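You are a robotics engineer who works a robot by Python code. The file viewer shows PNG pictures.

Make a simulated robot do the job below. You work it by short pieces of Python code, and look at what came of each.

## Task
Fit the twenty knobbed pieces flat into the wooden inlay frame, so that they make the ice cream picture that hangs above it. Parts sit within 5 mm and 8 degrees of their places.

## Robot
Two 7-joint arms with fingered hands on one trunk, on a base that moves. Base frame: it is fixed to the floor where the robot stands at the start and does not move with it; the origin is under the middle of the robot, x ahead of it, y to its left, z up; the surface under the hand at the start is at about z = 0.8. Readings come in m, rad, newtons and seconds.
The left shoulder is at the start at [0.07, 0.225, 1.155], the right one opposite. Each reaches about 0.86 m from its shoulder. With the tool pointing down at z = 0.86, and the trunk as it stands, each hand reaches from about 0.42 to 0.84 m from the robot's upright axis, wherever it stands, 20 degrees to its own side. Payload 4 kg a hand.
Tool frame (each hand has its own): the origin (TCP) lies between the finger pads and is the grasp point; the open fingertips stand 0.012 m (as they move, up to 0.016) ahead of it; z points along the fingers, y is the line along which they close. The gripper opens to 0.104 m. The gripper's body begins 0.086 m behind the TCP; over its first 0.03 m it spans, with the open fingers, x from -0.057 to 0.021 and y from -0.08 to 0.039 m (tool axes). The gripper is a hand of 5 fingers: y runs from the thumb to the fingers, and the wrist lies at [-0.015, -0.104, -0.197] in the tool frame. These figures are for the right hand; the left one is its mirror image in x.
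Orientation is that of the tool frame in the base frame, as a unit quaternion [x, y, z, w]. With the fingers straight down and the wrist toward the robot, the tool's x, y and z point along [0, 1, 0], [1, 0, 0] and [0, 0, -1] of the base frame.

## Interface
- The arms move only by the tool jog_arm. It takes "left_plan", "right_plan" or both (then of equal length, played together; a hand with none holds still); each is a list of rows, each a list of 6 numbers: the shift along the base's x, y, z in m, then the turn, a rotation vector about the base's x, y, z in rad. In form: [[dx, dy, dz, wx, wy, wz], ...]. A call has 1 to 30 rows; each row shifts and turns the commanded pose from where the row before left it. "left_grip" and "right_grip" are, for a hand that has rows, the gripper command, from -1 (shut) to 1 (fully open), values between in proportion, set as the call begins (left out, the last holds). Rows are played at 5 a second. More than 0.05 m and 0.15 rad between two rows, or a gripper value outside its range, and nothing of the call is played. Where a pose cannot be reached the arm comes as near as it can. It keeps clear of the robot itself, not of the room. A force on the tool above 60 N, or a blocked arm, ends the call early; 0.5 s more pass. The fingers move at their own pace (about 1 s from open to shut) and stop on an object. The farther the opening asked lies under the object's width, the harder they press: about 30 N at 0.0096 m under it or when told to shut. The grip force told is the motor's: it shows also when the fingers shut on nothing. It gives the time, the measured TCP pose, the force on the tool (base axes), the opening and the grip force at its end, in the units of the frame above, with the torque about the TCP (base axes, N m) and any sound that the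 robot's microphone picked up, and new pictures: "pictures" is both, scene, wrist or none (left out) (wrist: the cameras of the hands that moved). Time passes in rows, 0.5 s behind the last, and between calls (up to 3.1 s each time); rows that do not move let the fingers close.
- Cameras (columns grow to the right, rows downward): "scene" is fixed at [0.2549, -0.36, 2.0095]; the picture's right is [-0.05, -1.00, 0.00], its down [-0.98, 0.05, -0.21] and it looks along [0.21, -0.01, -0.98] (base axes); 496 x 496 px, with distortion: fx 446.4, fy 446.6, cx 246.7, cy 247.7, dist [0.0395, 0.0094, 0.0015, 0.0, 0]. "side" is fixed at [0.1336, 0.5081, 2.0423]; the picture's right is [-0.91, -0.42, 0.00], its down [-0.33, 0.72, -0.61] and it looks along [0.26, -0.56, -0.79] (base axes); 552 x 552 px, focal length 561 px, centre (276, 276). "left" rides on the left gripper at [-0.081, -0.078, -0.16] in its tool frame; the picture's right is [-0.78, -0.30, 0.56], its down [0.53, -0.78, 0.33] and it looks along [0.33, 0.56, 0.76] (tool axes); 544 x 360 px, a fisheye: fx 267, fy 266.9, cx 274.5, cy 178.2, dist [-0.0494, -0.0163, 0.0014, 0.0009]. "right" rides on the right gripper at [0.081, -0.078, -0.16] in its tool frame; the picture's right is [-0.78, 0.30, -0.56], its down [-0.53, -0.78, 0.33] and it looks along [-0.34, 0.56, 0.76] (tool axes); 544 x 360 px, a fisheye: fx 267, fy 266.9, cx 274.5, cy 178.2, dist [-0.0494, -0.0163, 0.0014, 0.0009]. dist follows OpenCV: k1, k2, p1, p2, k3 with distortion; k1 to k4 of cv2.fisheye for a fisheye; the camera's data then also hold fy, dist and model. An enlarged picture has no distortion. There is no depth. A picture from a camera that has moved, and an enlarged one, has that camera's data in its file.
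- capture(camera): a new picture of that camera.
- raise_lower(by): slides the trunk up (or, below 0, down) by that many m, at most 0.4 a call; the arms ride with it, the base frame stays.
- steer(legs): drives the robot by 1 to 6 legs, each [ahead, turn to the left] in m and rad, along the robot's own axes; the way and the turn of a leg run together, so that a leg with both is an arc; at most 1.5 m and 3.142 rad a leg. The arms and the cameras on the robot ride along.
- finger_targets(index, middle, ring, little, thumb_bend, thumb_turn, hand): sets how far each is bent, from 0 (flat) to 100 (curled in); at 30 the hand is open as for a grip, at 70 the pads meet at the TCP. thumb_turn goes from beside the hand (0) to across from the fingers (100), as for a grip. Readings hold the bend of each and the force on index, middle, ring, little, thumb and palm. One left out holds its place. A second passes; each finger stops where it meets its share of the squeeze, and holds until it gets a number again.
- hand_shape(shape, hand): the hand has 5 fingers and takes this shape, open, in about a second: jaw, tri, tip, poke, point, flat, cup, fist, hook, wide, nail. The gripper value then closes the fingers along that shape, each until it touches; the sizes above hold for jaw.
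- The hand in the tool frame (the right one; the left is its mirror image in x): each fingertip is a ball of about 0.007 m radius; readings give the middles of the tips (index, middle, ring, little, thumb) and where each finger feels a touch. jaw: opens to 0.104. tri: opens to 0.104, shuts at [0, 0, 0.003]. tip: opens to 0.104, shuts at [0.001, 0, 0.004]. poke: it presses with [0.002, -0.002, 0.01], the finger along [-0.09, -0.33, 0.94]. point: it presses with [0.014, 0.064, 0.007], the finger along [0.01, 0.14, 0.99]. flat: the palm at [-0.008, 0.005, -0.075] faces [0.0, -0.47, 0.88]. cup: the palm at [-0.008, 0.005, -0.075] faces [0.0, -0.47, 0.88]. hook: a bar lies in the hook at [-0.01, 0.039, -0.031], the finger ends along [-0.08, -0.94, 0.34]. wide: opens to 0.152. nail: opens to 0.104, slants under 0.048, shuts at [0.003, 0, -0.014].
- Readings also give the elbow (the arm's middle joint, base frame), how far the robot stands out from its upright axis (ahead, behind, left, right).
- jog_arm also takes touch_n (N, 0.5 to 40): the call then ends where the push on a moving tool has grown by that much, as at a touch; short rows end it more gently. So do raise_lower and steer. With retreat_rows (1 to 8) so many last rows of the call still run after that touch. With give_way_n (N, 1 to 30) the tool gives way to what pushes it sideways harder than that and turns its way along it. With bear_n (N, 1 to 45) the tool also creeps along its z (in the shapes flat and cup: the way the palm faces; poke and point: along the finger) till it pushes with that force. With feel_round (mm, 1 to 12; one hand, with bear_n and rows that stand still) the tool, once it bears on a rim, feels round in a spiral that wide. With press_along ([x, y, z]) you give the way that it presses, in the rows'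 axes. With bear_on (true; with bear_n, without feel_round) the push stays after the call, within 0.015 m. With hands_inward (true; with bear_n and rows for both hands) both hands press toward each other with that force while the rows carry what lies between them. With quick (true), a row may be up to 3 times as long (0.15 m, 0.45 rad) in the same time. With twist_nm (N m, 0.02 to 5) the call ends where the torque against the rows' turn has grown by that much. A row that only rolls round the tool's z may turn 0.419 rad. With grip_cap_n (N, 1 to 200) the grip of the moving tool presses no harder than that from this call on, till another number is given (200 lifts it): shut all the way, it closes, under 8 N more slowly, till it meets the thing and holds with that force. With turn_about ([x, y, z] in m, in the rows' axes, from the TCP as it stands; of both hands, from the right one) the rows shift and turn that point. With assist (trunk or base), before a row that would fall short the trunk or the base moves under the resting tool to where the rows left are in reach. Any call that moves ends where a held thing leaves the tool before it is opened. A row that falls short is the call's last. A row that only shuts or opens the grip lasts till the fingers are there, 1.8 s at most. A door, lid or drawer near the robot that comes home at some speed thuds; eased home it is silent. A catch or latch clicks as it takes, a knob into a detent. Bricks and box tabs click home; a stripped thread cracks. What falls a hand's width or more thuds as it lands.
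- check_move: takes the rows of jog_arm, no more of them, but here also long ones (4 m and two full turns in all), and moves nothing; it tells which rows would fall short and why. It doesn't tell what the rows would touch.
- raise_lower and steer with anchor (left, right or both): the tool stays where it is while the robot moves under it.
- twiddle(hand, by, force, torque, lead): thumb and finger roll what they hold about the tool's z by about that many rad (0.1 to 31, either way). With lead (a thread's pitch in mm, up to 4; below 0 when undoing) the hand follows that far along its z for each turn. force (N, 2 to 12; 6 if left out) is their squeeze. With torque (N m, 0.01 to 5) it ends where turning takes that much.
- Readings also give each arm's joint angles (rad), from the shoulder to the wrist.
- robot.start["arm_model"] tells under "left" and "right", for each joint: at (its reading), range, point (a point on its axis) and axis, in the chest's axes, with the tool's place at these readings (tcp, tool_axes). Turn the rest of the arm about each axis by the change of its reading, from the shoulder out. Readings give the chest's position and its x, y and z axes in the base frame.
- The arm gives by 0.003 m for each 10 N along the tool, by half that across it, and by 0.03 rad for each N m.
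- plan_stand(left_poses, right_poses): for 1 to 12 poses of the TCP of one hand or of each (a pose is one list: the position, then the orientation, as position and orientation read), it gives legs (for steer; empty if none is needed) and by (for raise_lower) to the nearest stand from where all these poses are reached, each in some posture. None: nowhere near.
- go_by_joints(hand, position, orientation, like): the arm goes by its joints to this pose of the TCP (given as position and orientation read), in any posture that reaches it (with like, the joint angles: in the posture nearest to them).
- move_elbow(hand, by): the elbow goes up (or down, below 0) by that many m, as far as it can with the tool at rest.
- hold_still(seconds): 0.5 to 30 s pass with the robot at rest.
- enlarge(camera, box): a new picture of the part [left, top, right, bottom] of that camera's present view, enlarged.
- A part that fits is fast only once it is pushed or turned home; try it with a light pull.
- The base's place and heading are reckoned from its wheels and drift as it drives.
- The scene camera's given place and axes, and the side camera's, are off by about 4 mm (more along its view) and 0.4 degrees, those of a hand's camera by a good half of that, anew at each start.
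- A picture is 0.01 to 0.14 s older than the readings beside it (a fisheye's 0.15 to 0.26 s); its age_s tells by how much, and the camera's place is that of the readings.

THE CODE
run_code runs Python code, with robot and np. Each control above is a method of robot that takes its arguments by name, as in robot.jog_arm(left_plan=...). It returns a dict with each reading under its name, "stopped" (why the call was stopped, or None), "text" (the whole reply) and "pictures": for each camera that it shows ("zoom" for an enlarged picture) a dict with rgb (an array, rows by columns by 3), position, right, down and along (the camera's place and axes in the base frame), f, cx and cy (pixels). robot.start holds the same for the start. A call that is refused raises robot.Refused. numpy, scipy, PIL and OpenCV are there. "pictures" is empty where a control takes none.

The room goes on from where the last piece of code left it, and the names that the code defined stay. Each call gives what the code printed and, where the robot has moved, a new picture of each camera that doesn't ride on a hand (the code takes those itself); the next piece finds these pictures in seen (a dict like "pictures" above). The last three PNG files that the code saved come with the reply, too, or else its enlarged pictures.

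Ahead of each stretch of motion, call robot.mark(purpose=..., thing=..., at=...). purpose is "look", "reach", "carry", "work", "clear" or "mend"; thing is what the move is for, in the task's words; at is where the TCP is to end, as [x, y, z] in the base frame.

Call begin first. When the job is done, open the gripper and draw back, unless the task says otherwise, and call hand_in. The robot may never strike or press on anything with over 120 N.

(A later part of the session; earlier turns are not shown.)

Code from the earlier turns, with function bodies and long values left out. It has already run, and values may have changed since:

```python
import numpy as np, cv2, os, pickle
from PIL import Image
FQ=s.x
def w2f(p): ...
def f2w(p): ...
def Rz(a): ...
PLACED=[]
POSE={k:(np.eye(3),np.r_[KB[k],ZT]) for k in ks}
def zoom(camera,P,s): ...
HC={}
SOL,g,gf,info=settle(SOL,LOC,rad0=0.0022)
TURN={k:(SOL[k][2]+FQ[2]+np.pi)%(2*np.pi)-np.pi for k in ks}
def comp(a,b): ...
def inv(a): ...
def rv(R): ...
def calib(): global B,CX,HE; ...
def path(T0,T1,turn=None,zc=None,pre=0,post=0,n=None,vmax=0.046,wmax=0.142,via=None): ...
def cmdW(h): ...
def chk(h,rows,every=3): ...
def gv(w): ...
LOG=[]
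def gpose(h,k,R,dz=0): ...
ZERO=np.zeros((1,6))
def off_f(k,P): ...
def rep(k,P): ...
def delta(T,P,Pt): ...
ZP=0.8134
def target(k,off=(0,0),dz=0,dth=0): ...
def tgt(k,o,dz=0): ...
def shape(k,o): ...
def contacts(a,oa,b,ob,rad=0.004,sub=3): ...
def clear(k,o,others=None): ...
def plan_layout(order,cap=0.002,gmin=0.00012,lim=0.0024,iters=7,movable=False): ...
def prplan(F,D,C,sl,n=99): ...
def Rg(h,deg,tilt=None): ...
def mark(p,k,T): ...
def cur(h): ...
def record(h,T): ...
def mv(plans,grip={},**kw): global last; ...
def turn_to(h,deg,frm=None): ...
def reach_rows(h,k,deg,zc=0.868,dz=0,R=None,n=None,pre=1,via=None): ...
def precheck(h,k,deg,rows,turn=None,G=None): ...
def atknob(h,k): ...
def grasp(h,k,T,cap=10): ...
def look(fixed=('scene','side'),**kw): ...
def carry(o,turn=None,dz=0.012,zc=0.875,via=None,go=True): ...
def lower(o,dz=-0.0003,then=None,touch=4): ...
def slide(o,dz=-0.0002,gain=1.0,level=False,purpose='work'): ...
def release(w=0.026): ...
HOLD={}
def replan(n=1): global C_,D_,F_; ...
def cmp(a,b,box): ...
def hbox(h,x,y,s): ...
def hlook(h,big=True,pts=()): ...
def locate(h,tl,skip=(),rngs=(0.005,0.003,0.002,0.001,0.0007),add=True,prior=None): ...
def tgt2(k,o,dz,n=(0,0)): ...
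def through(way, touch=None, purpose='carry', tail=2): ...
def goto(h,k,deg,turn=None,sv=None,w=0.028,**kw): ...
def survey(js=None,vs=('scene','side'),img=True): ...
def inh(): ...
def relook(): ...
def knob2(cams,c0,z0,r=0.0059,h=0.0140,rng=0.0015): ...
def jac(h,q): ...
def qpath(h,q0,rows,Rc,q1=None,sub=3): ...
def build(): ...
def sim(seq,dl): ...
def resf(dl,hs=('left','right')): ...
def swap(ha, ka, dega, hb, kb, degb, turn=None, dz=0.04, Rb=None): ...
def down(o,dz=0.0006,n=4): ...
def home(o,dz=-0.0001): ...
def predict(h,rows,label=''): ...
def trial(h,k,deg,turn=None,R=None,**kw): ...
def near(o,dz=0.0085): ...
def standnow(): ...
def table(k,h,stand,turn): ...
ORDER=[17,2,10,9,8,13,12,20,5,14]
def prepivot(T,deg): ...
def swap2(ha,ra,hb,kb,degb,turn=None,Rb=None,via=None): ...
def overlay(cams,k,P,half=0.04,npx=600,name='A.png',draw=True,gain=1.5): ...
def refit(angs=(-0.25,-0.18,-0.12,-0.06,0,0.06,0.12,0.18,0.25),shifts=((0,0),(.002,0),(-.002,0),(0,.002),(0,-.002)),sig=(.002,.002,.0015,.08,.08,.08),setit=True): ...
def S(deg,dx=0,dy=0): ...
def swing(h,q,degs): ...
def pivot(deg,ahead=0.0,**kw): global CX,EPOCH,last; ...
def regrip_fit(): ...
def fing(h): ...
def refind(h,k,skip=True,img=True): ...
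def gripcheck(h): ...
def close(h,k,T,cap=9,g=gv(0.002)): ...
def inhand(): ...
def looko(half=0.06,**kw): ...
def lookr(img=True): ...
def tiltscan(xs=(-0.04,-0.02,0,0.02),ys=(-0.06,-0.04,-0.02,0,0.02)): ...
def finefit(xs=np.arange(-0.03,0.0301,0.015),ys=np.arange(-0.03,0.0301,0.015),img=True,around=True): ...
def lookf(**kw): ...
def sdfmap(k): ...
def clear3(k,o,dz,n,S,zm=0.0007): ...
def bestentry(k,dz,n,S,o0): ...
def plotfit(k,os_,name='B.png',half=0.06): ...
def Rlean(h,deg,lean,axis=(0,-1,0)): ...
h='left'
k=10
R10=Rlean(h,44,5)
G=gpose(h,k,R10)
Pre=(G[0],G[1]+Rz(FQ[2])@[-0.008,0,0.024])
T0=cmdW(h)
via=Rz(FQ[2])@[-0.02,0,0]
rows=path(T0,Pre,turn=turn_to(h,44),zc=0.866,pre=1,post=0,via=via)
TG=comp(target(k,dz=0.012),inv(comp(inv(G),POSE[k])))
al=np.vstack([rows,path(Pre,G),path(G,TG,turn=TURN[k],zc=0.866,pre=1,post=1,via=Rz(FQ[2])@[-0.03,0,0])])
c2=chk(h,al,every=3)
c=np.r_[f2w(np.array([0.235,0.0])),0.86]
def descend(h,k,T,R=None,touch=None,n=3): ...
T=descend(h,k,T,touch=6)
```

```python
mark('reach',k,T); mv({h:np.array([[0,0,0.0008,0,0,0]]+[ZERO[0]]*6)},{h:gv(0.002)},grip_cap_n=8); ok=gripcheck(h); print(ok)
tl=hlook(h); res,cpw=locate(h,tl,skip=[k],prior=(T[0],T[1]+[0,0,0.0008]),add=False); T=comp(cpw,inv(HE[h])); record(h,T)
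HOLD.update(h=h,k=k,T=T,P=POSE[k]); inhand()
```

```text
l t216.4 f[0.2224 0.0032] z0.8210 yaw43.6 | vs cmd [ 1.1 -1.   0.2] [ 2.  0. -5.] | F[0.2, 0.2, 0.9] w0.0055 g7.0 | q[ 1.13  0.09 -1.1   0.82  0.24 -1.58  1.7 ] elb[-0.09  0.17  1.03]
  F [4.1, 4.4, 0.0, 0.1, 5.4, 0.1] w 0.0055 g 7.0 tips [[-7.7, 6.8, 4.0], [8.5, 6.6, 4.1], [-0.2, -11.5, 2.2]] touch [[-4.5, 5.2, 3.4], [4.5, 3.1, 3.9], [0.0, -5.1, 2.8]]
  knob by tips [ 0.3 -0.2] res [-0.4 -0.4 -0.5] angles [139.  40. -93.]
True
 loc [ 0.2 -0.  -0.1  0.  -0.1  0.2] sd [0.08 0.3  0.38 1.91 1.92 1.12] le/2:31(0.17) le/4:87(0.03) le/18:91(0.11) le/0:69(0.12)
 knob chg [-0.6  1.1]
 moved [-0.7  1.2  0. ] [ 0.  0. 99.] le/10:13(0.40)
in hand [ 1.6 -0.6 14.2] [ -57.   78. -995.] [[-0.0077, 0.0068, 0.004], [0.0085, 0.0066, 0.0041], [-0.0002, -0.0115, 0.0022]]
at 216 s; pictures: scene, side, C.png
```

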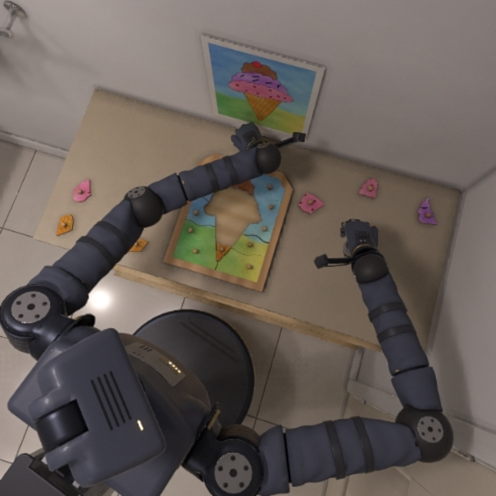

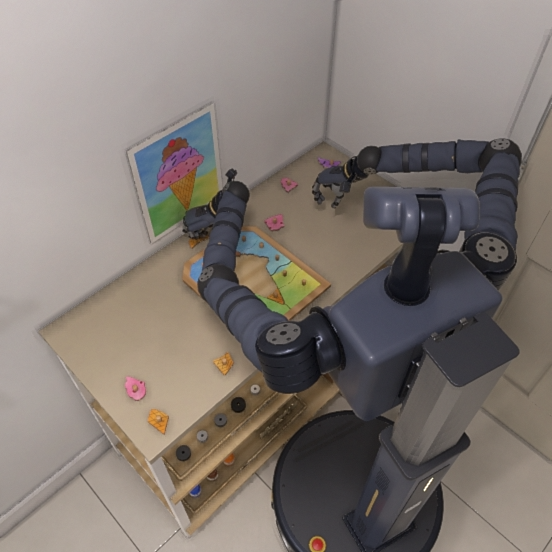

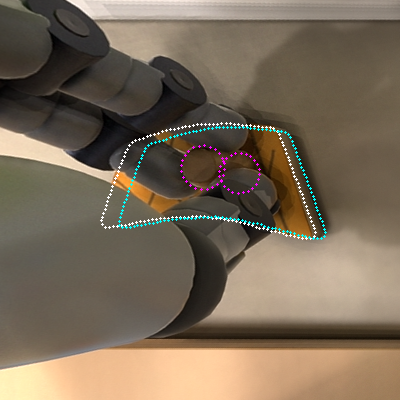

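```python
for x in(2,3,4,5): print(x,clear(10,np.array([x*1e-3,0,0])))
o10=np.array([0.0045,0,0]); via=Rz(FQ[2])@[-0.03,0,0]; TURN[10]=-off_f(10,HOLD['P'])[2]; TURN[10]-=2*np.pi*(TURN[10]>0); print(np.degrees(TURN[10]))
TG=comp(tgt(10,o10,0.013),inv(HOLD['INH'])); predict(h,path(HOLD['T'],TG,turn=TURN[10],zc=0.866,pre=1,post=2,via=via))
if carry(o10,dz=0.013,zc=0.866,via=via) and not LOG[-1]['stopped']: fing(h); look(); refit(angs=(-0.12,-0.06,0,0.06,0.12),shifts=((0,0),)); finefit(np.arange(-0.03,0.031,0.03),np.arange(-0.02,0.021,0.02))
```

```text
2 {6: 2.43, 1: 2.26, 17: 0.35}
3 {6: 2.75, 1: 2.64, 17: 1.35}
4 {6: 3.06, 1: 2.96, 17: 2.34}
5 {6: 3.38, 1: 3.26, 17: 3.32}
-181.0831432601465
   joint margins [1.8  0.49 1.31 0.61 0.96 0.32 1.31] elbow zmin 1.01 Ymin 0.18 walls [0.015 0.438] q6 min 0.90
28 every row is in reach
 l t222.5 f[-0.0628  0.0075] z0.8398 yaw-137.1 | vs cmd [-2.4  0.4 -2. ] [ 7. -2.  3.] | F[0.4, 1.0, -0.5] w0.0055 g8.3 | q[ 1.07  0.63 -1.25  1.59  1.88 -1.4  -1.25] elb[-0.09  0.35  1.03]
 fingers [4.0, 5.3, 0.0, 0.1, 5.6, 0.0]
  F [4.0, 5.3, 0.0, 0.1, 5.6, 0.0] w 0.0055 g 8.3 tips [[-7.7, 6.8, 4.0], [8.5, 6.6, 4.1], [-0.4, -9.7, 1.6]] touch [[-5.1, 4.7, 3.7], [6.1, 4.5, 3.4], [0.0, -4.5, 3.6]]
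 loc [-0.5  0.6 -0.5  0.3 -0.4 -0.6] sd [0.07 0.07 0.11 1.12 1.4  0.58] le/1:32(0.15) le/3:173(0.10) le/6:192(0.18) le/7:160(0.08) le/15:44(0.27) le/16:11(0.19) le/17:56(0.05) le/19:182(0.14) le/0:192(0.05)
 held [ 0.06 -0.44  0.06  1.94 -3.02 -5.5 ] sd [ 0.66  0.29  0.52 28.13 27.3  25.18] le/10:21(0.28) sc/10:7(0.15) si/10:27(0.20)
 tool err [-3.06  0.47  0.68] [ 9.  -0.2  7.1]
piece 10 off X1.66 Y0.21 th2.5mrad z12.73 tilt(9,-2) clear {6: 2.1, 1: 2.34, 17: -0.02}
61 -0.06 (0, 0) piece 10 off X0.85 Y0.07 th-53.3mrad z12.49 tilt(14,9) le/10:30(0.08) sc/10:9(0.12) si/10:25(0.19) [ 0.3  0.2  1.  63.2 40.6 16.3]
60 0 (0, 0) piece 10 off X0.92 Y0.08 th-48.1mrad z12.51 tilt(8,9) le/10:30(0.10) sc/10:9(0.10) si/10:24(0.20) [ 0.3  0.2  1.  62.7 39.8 14.3]
60 0.12 (0, 0) piece 10 off X1.02 Y0.04 th-11.3mrad z12.74 tilt(-18,-14) le/10:34(0.17) sc/10:10(0.07) si/10:23(0.23) [ 0.5  0.3  1.  65.6 52.3 33.6]
59 -0.12 (0, 0) piece 10 off X0.81 Y0.06 th-56.9mrad z12.46 tilt(18,10) le/10:30(0.09) sc/10:9(0.09) si/10:22(0.17) [ 0.3  0.2  1.  63.6 41.7 15.6]
58 0.06 (0, 0) piece 10 off X0.96 Y0.06 th-40.2mrad z12.64 tilt(6,5) le/10:31(0.14) sc/10:10(0.10) si/10:22(0.23) [ 0.4  0.2  1.  63.9 45.  20.6]
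{6: 1.92, 3: 5.42, 1: 0.81, 17: -0.71}
 fine piece 10 off X0.87 Y0.04 th-52.5mrad z12.44 tilt(19,6) best 57 sd [14.6 17.   0.   0.   2.3  0.3] {6: 1.95, 3: 5.44, 1: 0.8, 17: -0.69}
at 223 s; pictures: scene, side, A.png
```

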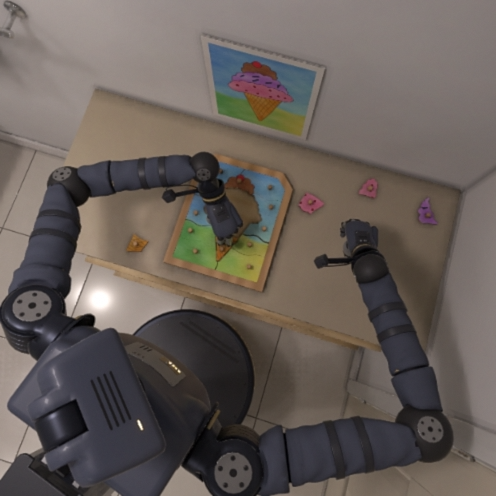

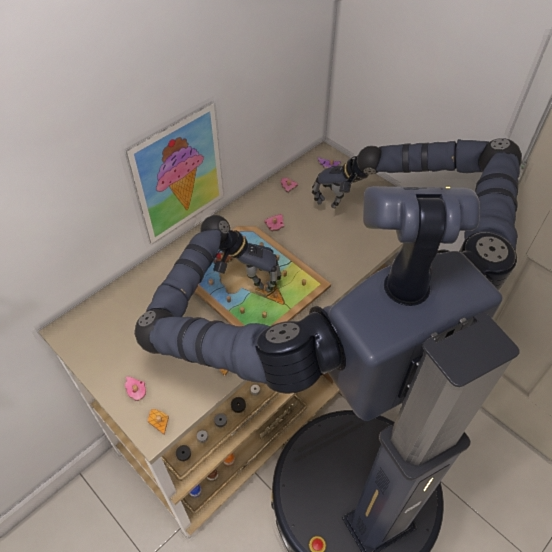

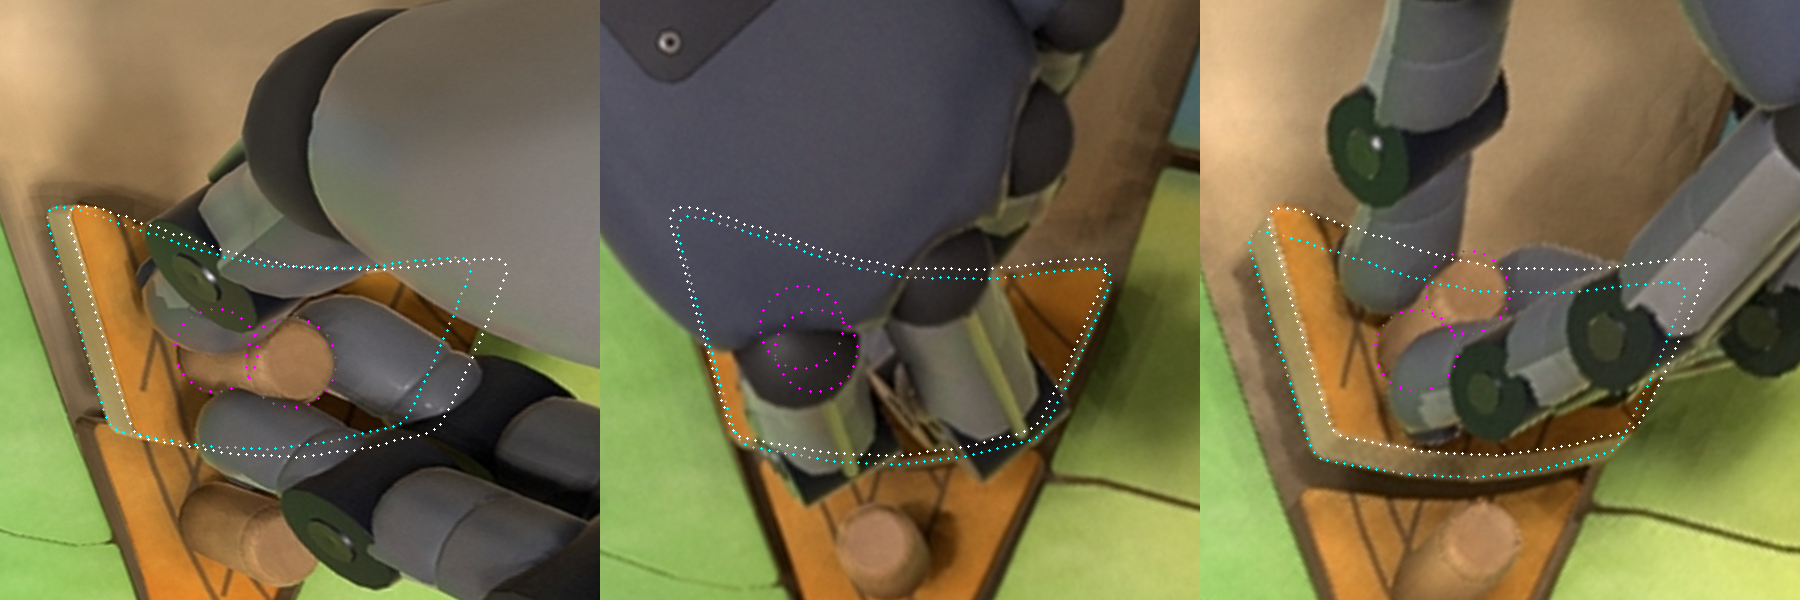

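```python
P=HOLD['P']; HOLD['P']=tgt2(10,off_f(10,P),P[1][2]-ZP,(0.008,0.003)); HOLD['INH']=comp(inv(HOLD['T']),HOLD['P'])
through([(tgt2(10,(0.005,0.0,0.0),0.0006),4,'v')],touch=5); lookf()
```

```text
l t223.9 f[-0.0583  0.0085] z0.8282 yaw-134.1 | vs cmd [-0.9  1.1 -0.3] [ 5. -1.  2.] | F[-1.6, 0.7, 0.1] w0.0055 g7.8 | q[ 1.05  0.64 -1.25  1.58  1.86 -1.35 -1.24] elb[-0.1   0.35  1.03]
 loc [-1.5  1.1 -0.  -1.3 -1.6 -1. ] sd [0.07 0.07 0.15 1.36 1.73 0.59] le/3:149(0.10) le/6:210(0.14) le/7:162(0.07) le/15:14(0.29) le/17:63(0.05) le/19:184(0.15) le/0:194(0.05)
 held [-0.1  -0.11  0.1   3.6   0.11 -3.71] sd [ 0.21  0.2   0.39 24.98 19.41 11.23] le/10:41(0.15) sc/10:19(0.10) si/10:36(0.05)
 tool err [ 0.9   0.01 -0.46] [-1.4 -2.3 -0.5]
piece 10 off X5.88 Y-0.15 th-4.2mrad z-0.76 tilt(-1,-2) clear {6: 3.85, 1: 3.27, 17: 4.23}
 fine piece 10 off X5.71 Y-0.20 th-19.2mrad z-0.67 tilt(14,7) best 83 sd [10.1 13.8  0.1  0.1  7.4  0.2] {6: 3.95, 1: 2.82, 17: 4.12}
in hand [ 1.6  0.5 14.4] [ -53.   64. -997.] [[-0.0077, 0.0068, 0.004], [0.0085, 0.0066, 0.0041], [-0.0004, -0.0097, 0.0016]]
at 224 s; pictures: scene, side, A.png
```

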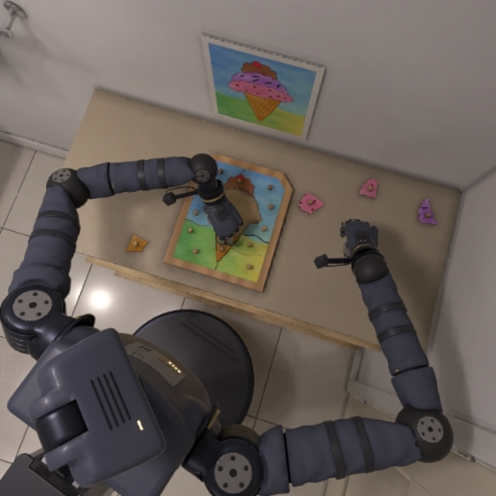

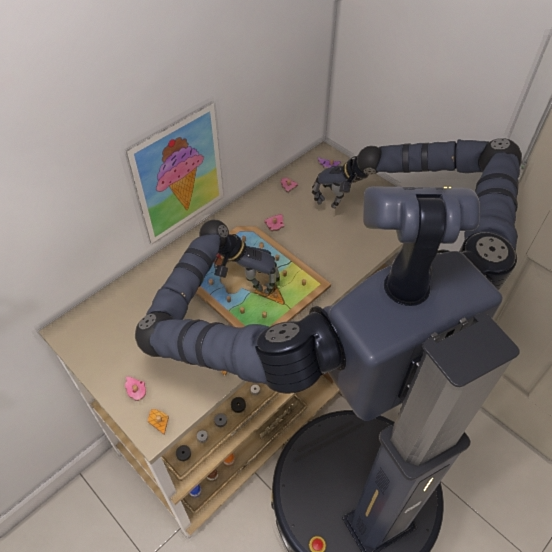

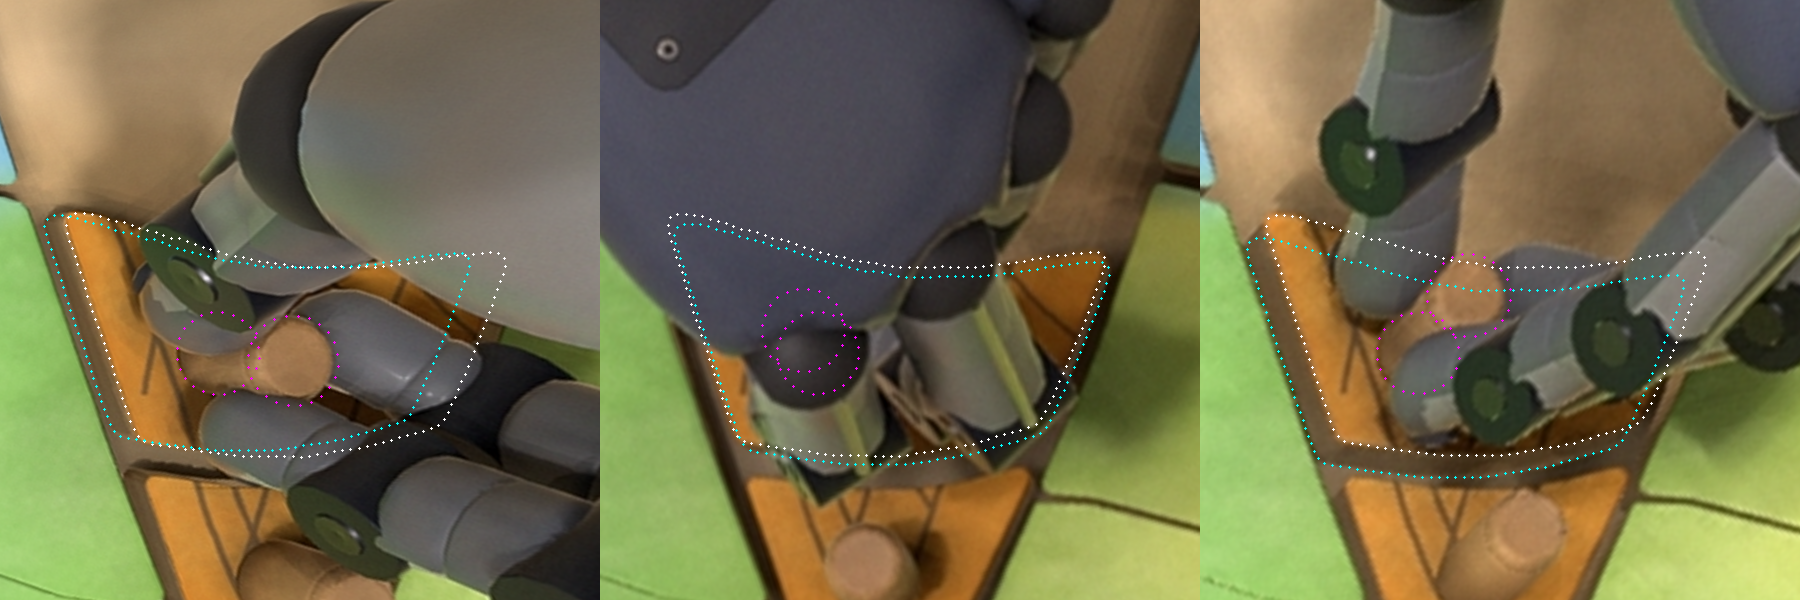

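```python
P=HOLD['P']; HOLD['P']=tgt2(10,off_f(10,P),P[1][2]-ZP); HOLD['INH']=comp(inv(HOLD['T']),HOLD['P'])
through([(tgt2(10,(-0.0008,0.0,0.0),0.0001),3,'l')],purpose='work',grip_cap_n=2.5)
POSE[17]=tgt(17,np.array([0,0.0002,-0.01])); lookf()
```

```text
l t225.4 f[-0.0647  0.0089] z0.8278 yaw-132.9 | vs cmd [-0.4  1.  -0.4] [ 0. -0.  3.] | F[-0.1, -0.5, 0.6] w0.0049 g2.7 | q[ 1.04  0.65 -1.25  1.62  1.85 -1.33 -1.21] elb[-0.1   0.36  1.03]
 loc [-1.3  0.3  1.2 -2.7 -1.5  0.8] sd [0.07 0.07 0.17 1.81 1.84 0.63] le/1:12(0.10) le/3:133(0.13) le/6:188(0.10) le/7:145(0.05) le/15:16(0.26) le/17:38(0.14) le/19:180(0.16) le/0:194(0.05)
 held [  0.46   0.33  -0.15  -5.75  -9.62 -26.91] sd [ 0.25  0.17  0.42 25.21 21.16 11.88] le/10:38(0.13) sc/10:17(0.07) si/10:31(0.15)
 tool err [-0.6  -0.17  0.5 ] [-4.2 -1.4  2. ]
piece 10 off X-1.06 Y0.24 th-24.9mrad z-0.55 tilt(-12,6) clear {6: 1.29, 3: 4.41, 1: 1.03, 17: -0.37}
 fine piece 10 off X-1.02 Y0.24 th-41.3mrad z-0.88 tilt(-3,3) best 79 sd [16.  13.6  0.1  0.   6.2  0.2] {6: 1.22, 3: 4.06, 1: 0.64, 17: -0.61}
in hand [ 1.6 -0.1 14.8] [ -59.   80. -995.] [[-0.0087, 0.0062, 0.004], [0.0082, 0.0078, 0.0037], [0.0015, -0.0126, 0.002]]
at 225 s; pictures: scene, side, A.png
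```

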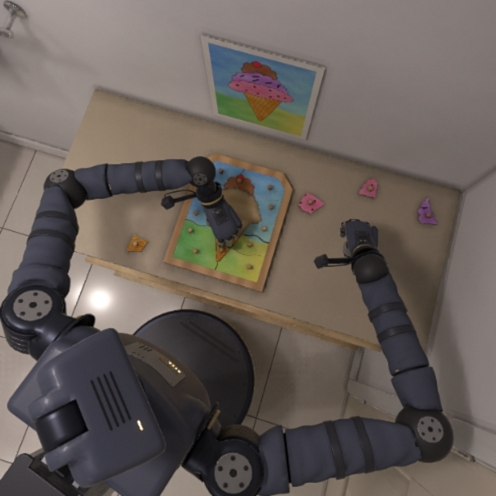

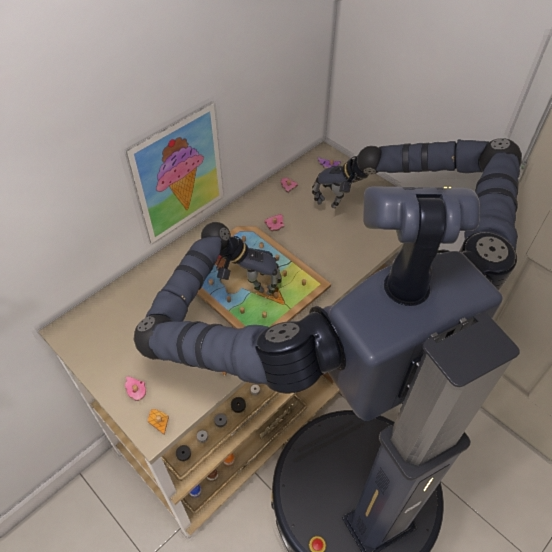

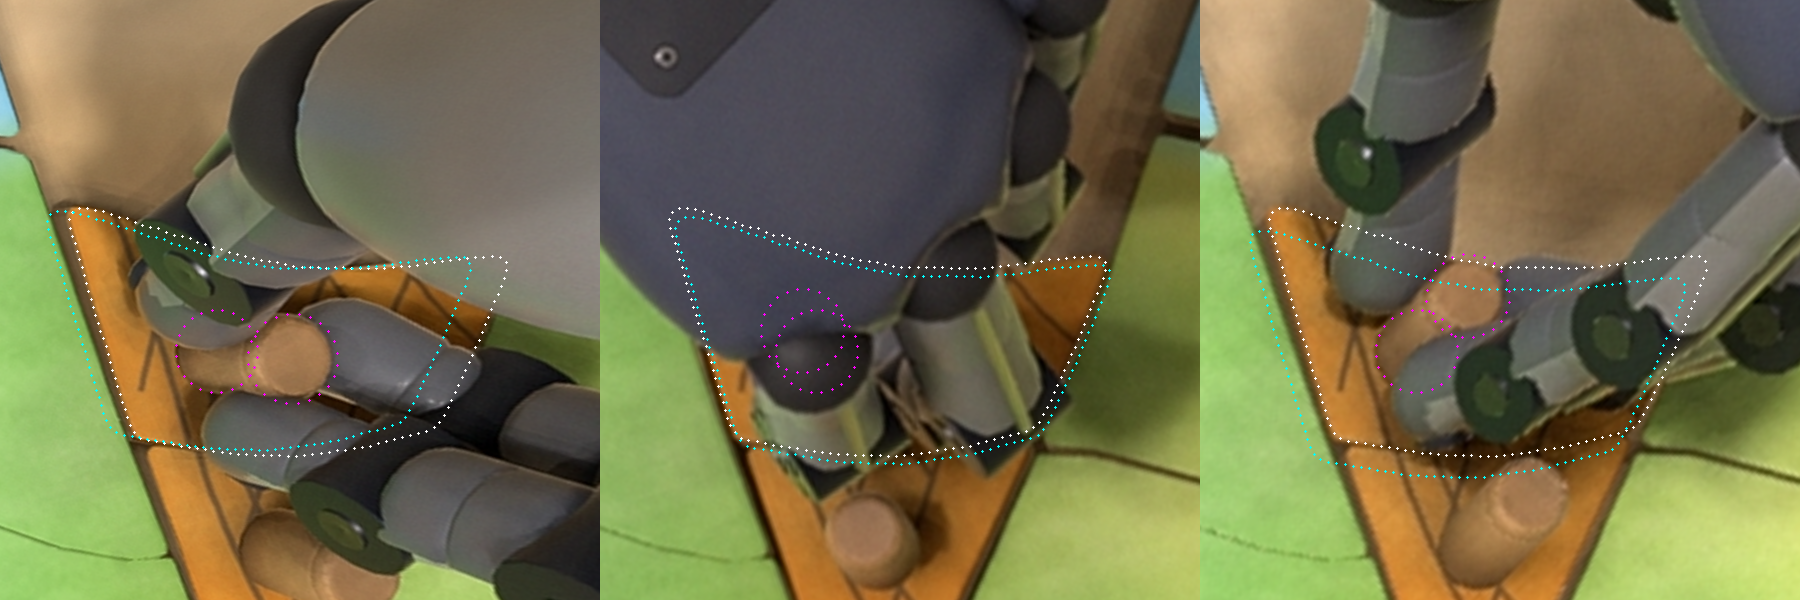

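```python
release(0.015); fing('left')
for k in ORDER[3:]:
    d=sorted((np.linalg.norm(SOL[k][:2]-SOL[j][:2]),j) for j in SOL if j!=k and (j in PLACED or ORDER.index(j)<ORDER.index(k)))[:3]
    print(k,np.round(SOL[k][:2],3),[(j,round(x*1e3),round(np.degrees(np.arctan2(*(SOL[j][:2]-SOL[k][:2])[::-1])))) for x,j in d])
for d in(-135,-120,-105,-90): trial('left',9,d)
```

```text
F [0.3, 0.0, 0.0, 0.0, 0.0, 0.0] w 0.0163 g 0.1 tips [[-9.1, 15.3, 4.3], [7.9, 15.5, 4.3], [0.2, -14.9, 2.5]] touch [None, None, None]
9 [-0.025  0.016] [(10, 41, -167), (17, 72, -165), (7, 81, 83)]
8 [-0.022 -0.026] [(9, 42, 94), (10, 54, 143), (1, 57, -128)]
13 [ 0.065 -0.018] [(2, 51, 33), (18, 78, -49), (16, 78, -93)]
12 [ 0.022 -0.047] [(8, 49, 154), (13, 51, 34), (15, 56, -120)]
20 [0.064 0.025] [(13, 44, -89), (2, 46, -20), (11, 68, 92)]
5 [0.016 0.055] [(7, 52, 126), (9, 56, -136), (20, 57, -31)]
14 [ 0.019 -0.001] [(12, 46, -87), (9, 48, 159), (8, 48, -149)]
9 -135 -222 every row is in reach
   joint margins [ 1.7   0.66  1.15  0.36  0.86 -0.12  0.48] elbow zmin 1.02 Ymin 0.22 walls [0.137 0.478] q6 min 1.20
9 -120 -207 every row is in reach
   joint margins [ 1.72  0.69  1.2   0.3   0.86 -0.05  0.69] elbow zmin 1.02 Ymin 0.24 walls [0.144 0.499] q6 min 1.01
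9 -105 -192 every row is in reach
   joint margins [1.74 0.75 1.24 0.24 0.9  0.05 0.9 ] elbow zmin 1.02 Ymin 0.25 walls [0.146 0.524] q6 min 0.80
9 -90 -177 every row is in reach
   joint margins [1.77 0.81 1.27 0.16 0.97 0.17 1.11] elbow zmin 1.02 Ymin 0.28 walls [0.14  0.536] q6 min 0.59
at 227 s; pictures: scene, side
```

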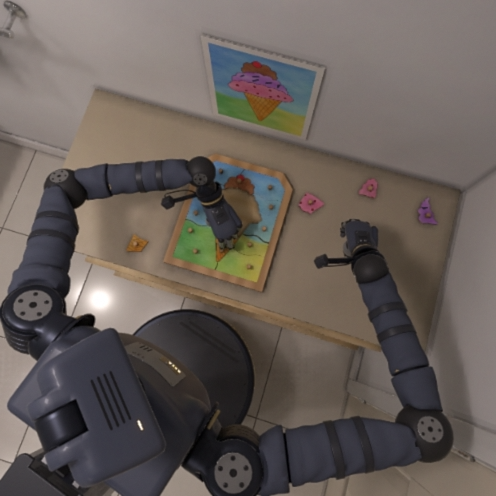

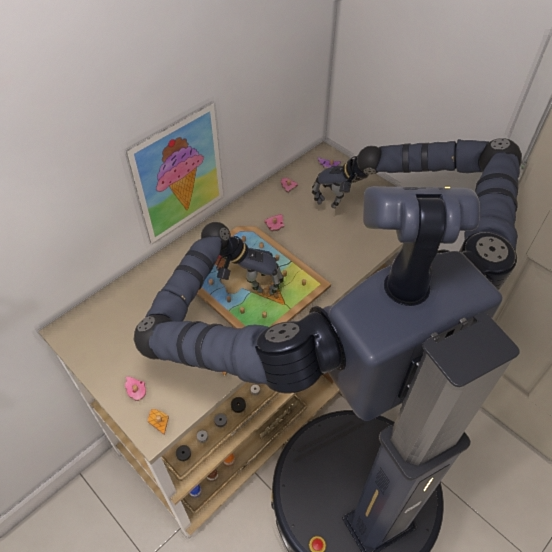

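```python
def approach(h,k,deg,R=None,w=None,via=None,dz=0.022,zc=0.866,sv=None):
    G=gpose(h,k,Rg(h,deg) if R is None else R); Pre=(G[0],G[1]+[0,0,dz]); T0=cmdW(h)
    rows=path(T0,Pre,turn=turn_to(h,deg),zc=zc,pre=1 if T0[1][2]<0.845 else 0,post=0,via=via); c=chk(h,rows); print(len(rows),c); predict(h,rows)
    if not c.startswith('every'): return None
    mark('reach',k,G); mv({h:np.vstack([rows,ZERO,ZERO])},{} if w is None else {h:gv(w)}); T=refind(h,k); survey(sv); return T
def descend(h,k,T,R=None,touch=None,w=0.025):
    G=gpose(h,k,T[0] if R is None else R); d=np.r_[G[1]-T[1],rv(G[0]@T[0].T)]; lat=d*[1,1,0,1,1,1]; dn=d*[0,0,1,0,0,0]; print(' descend',np.round(d*1e3,1))
    rows=np.array([lat*0.7+dn*0.25,lat*0.3+dn*0.45,dn*0.3])
    mark('reach',k,G); mv({h:np.vstack([rows,ZERO,ZERO])},{h:gv(w)},**({} if touch is None else dict(touch_n=touch))); fing(h)
    return refind(h,k)
h='left'; k=9; T=approach(h,k,-92); replan()
```

```text
8 every row is in reach
   joint margins [1.88 0.91 1.32 0.19 0.99 0.66 1.8 ] elbow zmin 1.02 Ymin 0.36 walls [0.186 0.536] q6 min 0.66
 l t228.7 f[-0.1461  0.2259] z0.8401 yaw-92.3 | vs cmd [-1.1 -1.9 -1.8] [-4.  1. -5.] | F[0.4, -0.7, -0.7] w0.0163 g0.1 | q[ 0.7   1.65 -1.23  2.32  1.81 -0.65 -0.94] elb[-0.28  0.56  1.17]
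 loc [-2.1 -0.6 -0.1  1.4  0.5  2.3] sd [0.29 0.87 0.8  1.62 1.9  1.09] le/3:145(0.12) le/6:23(0.04) le/10:44(0.17) le/17:39(0.18) le/19:107(0.20) le/0:152(0.04)
 knob chg [-0.6 -0.9]
 moved [-0.5 -1.   0. ] [0. 0. 1.] le/9:88(0.15)
 knob in tool [ 1.6 -3.2 34.3]
  frame chg [-0.01  0.03 -0.11] sc/0:412(0.08) si/0:520(0.05)
  piece 18 off X0.47 Y-0.51 th-4.8mrad z-1.09 tilt(3,-0) chg [ 0.1  0.  -6.1] sd [0.06 0.05 0.13 2.63] 
  piece 16 off X1.08 Y-0.72 th0.9mrad z-1.29 tilt(1,-3) chg [-0.3 -0.4 -3.5] sd [0.06 0.06 0.18 3.95] 
  piece 15 off X1.99 Y-0.60 th2.9mrad z-1.19 tilt(-1,-2) chg [-0.3 -0.  -3.6] sd [0.05 0.05 0.13 2.15] 
  piece 17 off X-1.15 Y-0.14 th-28.2mrad z-1.04 tilt(-2,-0) chg [ -1.2  -0.3 -18.3] sd [0.05 0.05 0.2  5.08] 
  piece 2 off X1.49 Y-0.51 th-15.7mrad z-1.17 tilt(4,-4) chg [ -0.2   0.  -23.8] sd [0.06 0.06 0.22 4.51] 
  piece 10 off X-0.06 Y1.09 th-76.4mrad z-1.13 tilt(-1,-4) chg [  0.9   0.9 -35.2] sd [0.05 0.06 0.22 4.42] 
  offs {18: [0.5, -0.5, -4.8], 16: [1.1, -0.7, 0.9], 19: [-0.3, 0.5, -2.9], 4: [0.8, 0.1, 0.6], 6: [-1.4, 0.4, -0.2], 3: [-0.4, -0.7, -5.8], 11: [0.9, 0.5, -0.8], 15: [2.0, -0.6, 2.9], 1: [-0.8, -0.6, -7.3], 7: [-0.5, 0.4, -6.6], 17: [-1.1, -0.1, -28.2], 2: [1.5, -0.5, -15.7], 10: [-0.1, 1.1, -76.4]}
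 9 final [0.9 1.7 0. ] drop [2.6 0.2 0. ] clear 2.00
 clearances {9: 2.0, 8: 1.9, 13: 2.0, 12: 0.9, 20: 1.1, 5: 1.0, 14: 1.1} slack 0.00
at 229 s; pictures: scene, side, C.png, B.png
```

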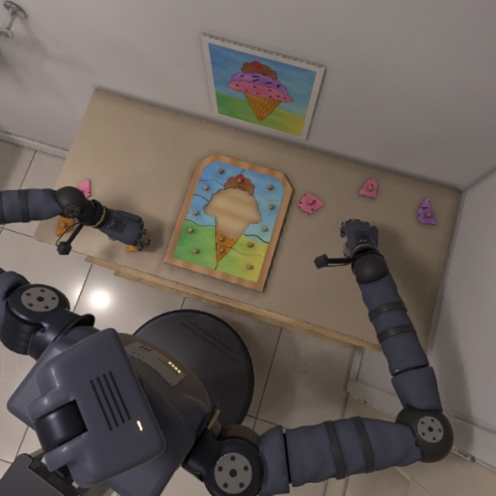

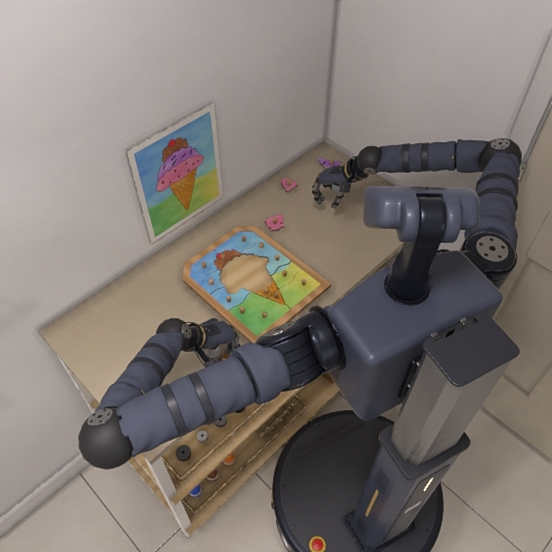

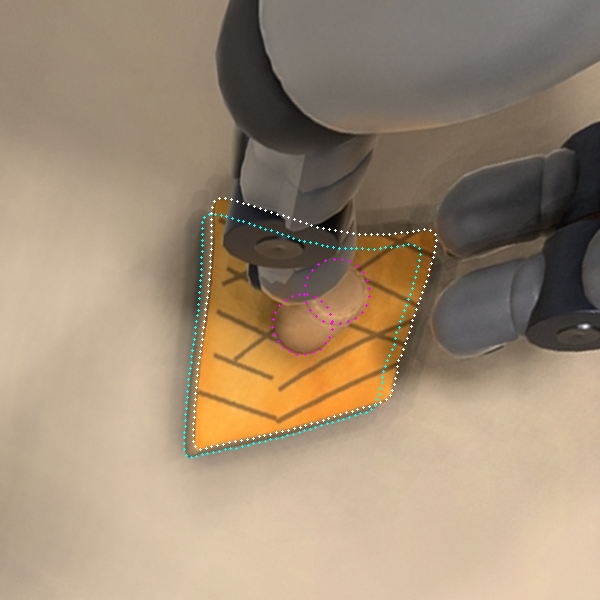

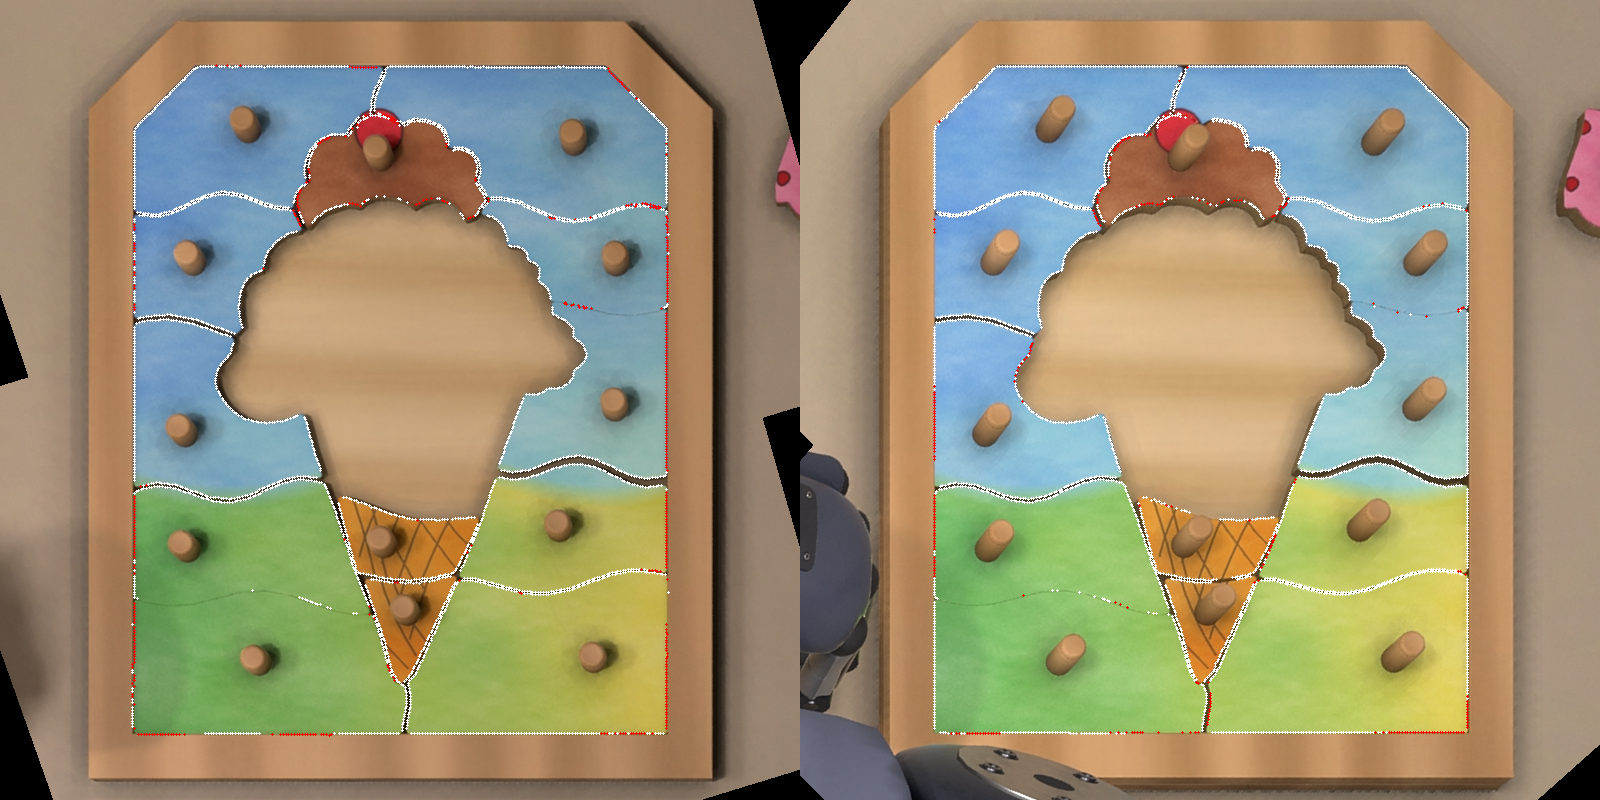

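```python
T=descend(h,k,T)
```

```text
descend [  1.9   2.4 -19.9   0.    0.    0. ]
 l t229.8 f[-0.144   0.2316] z0.8228 yaw-92.3 | vs cmd [1.1 0.9 1.2] [-3.  1. -3.] | F[-0.1, -0.6, -0.5] w0.0232 g0.1 | q[ 0.68  1.63 -1.26  2.28  1.8  -0.62 -0.98] elb[-0.28  0.56  1.16]
  F [0.0, 0.1, 0.0, 0.0, 0.0, 0.0] w 0.0232 g 0.1 tips [[-8.7, 20.8, 4.2], [8.6, 18.9, 4.4], [0.6, -21.4, 3.0]] touch [None, None, None]
 loc [-0.9  1.6  0.2  2.1  1.1  2. ] sd [0.24 0.63 0.6  1.4  1.61 0.99] le/3:164(0.16) le/6:44(0.04) le/10:88(0.11) le/17:91(0.06) le/19:94(0.14) le/0:168(0.02)
 knob chg [0.4 1.1]
 moved [0.5 1.  0. ] [ 0.  0. -0.] le/9:60(0.08)
 knob in tool [ 1.6  2.2 17.8]
at 230 s; pictures: scene, side, C.png
```

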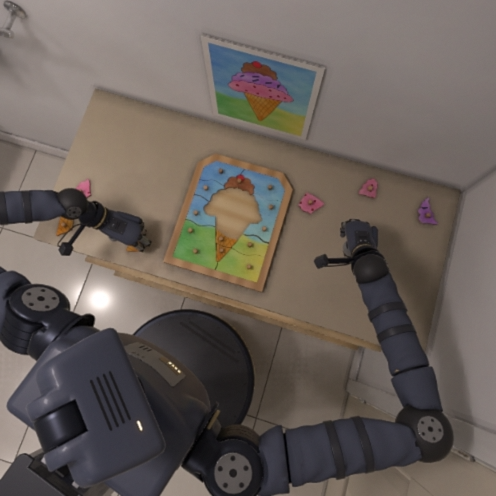

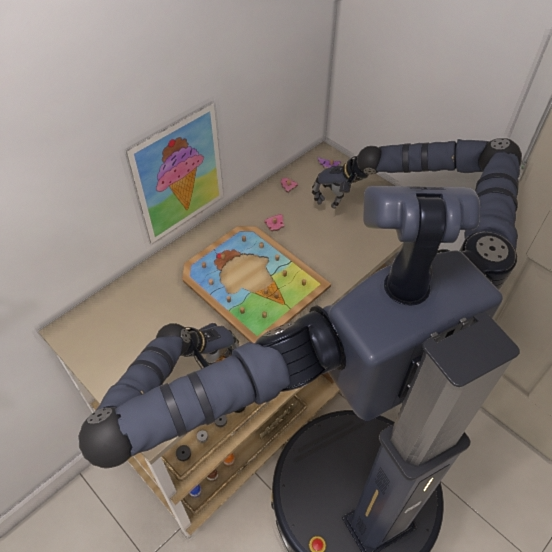

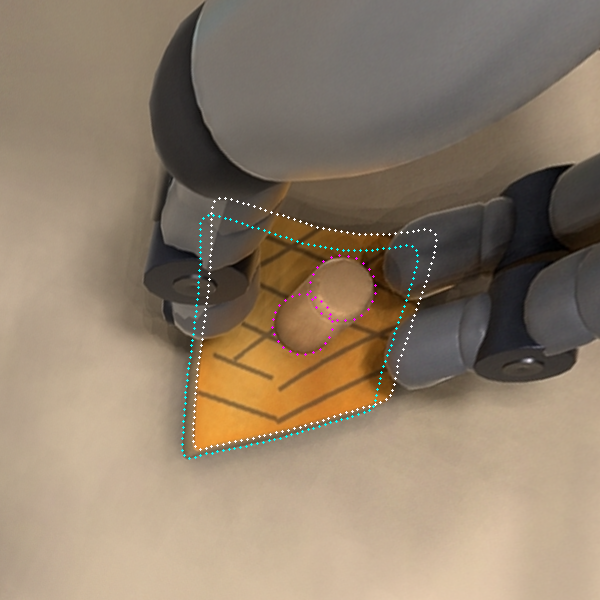

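```python
def offgrasp(h,k,T): return T[0].T@(gpose(h,k,T[0])[1]-T[1])
def goodgrasp(h,k,T): e=offgrasp(h,k,T); return abs(e[0])<0.0012 and abs(e[1])<0.0025 and -0.0009<e[2]<0.0008
def centre(h,k,T,gain=0.8):
    G=gpose(h,k,T[0]); d=np.r_[G[1]-T[1],0,0,0]*gain; mark('reach',k,G); mv({h:np.array([d,d*0,d*0])}); fing(h); return refind(h,k)
def take(h,k,T,tries=2,cap=8):
    for i in range(tries):
        if goodgrasp(h,k,T): break
        T=centre(h,k,T)
    if not goodgrasp(h,k,T): print('not centred',np.round(offgrasp(h,k,T)*1e3,1)); return T,False
    ok=close(h,k,T,cap=cap); inhand(); calib(); return T,ok
T,ok=take(h,k,T,tries=1); print(ok)
```

```text
l t230.5 f[-0.144   0.2297] z0.8199 yaw-92.1 | vs cmd [0.2 0.9 0.6] [-0.  0. -1.] | F[0.9, 0.1, -0.4] w0.0232 g0.0 | q[ 0.68  1.62 -1.26  2.28  1.79 -0.62 -0.98] elb[-0.28  0.56  1.16]
  F [0.0, 0.0, 0.0, 0.1, 0.0, 0.1] w 0.0232 g 0.0 tips [[-8.7, 20.8, 4.2], [8.6, 18.9, 4.4], [0.6, -21.4, 3.0]] touch [None, None, None]
 loc [-1.1 -0.4  0.5  1.5 -0.4  0. ] sd [0.24 0.59 0.54 1.21 1.45 0.98] le/3:164(0.13) le/6:43(0.05) le/10:90(0.10) le/17:91(0.05) le/19:92(0.14) le/0:170(0.02)
 knob chg [-0.   0.2]
 moved [0.1 0.1 0. ] [ 0.  0. -1.] le/9:55(0.05)
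 knob in tool [ 0.8  1.2 15.4]
not centred [0.  1.2 0.9]
False
at 231 s; pictures: scene, side, C.png
```

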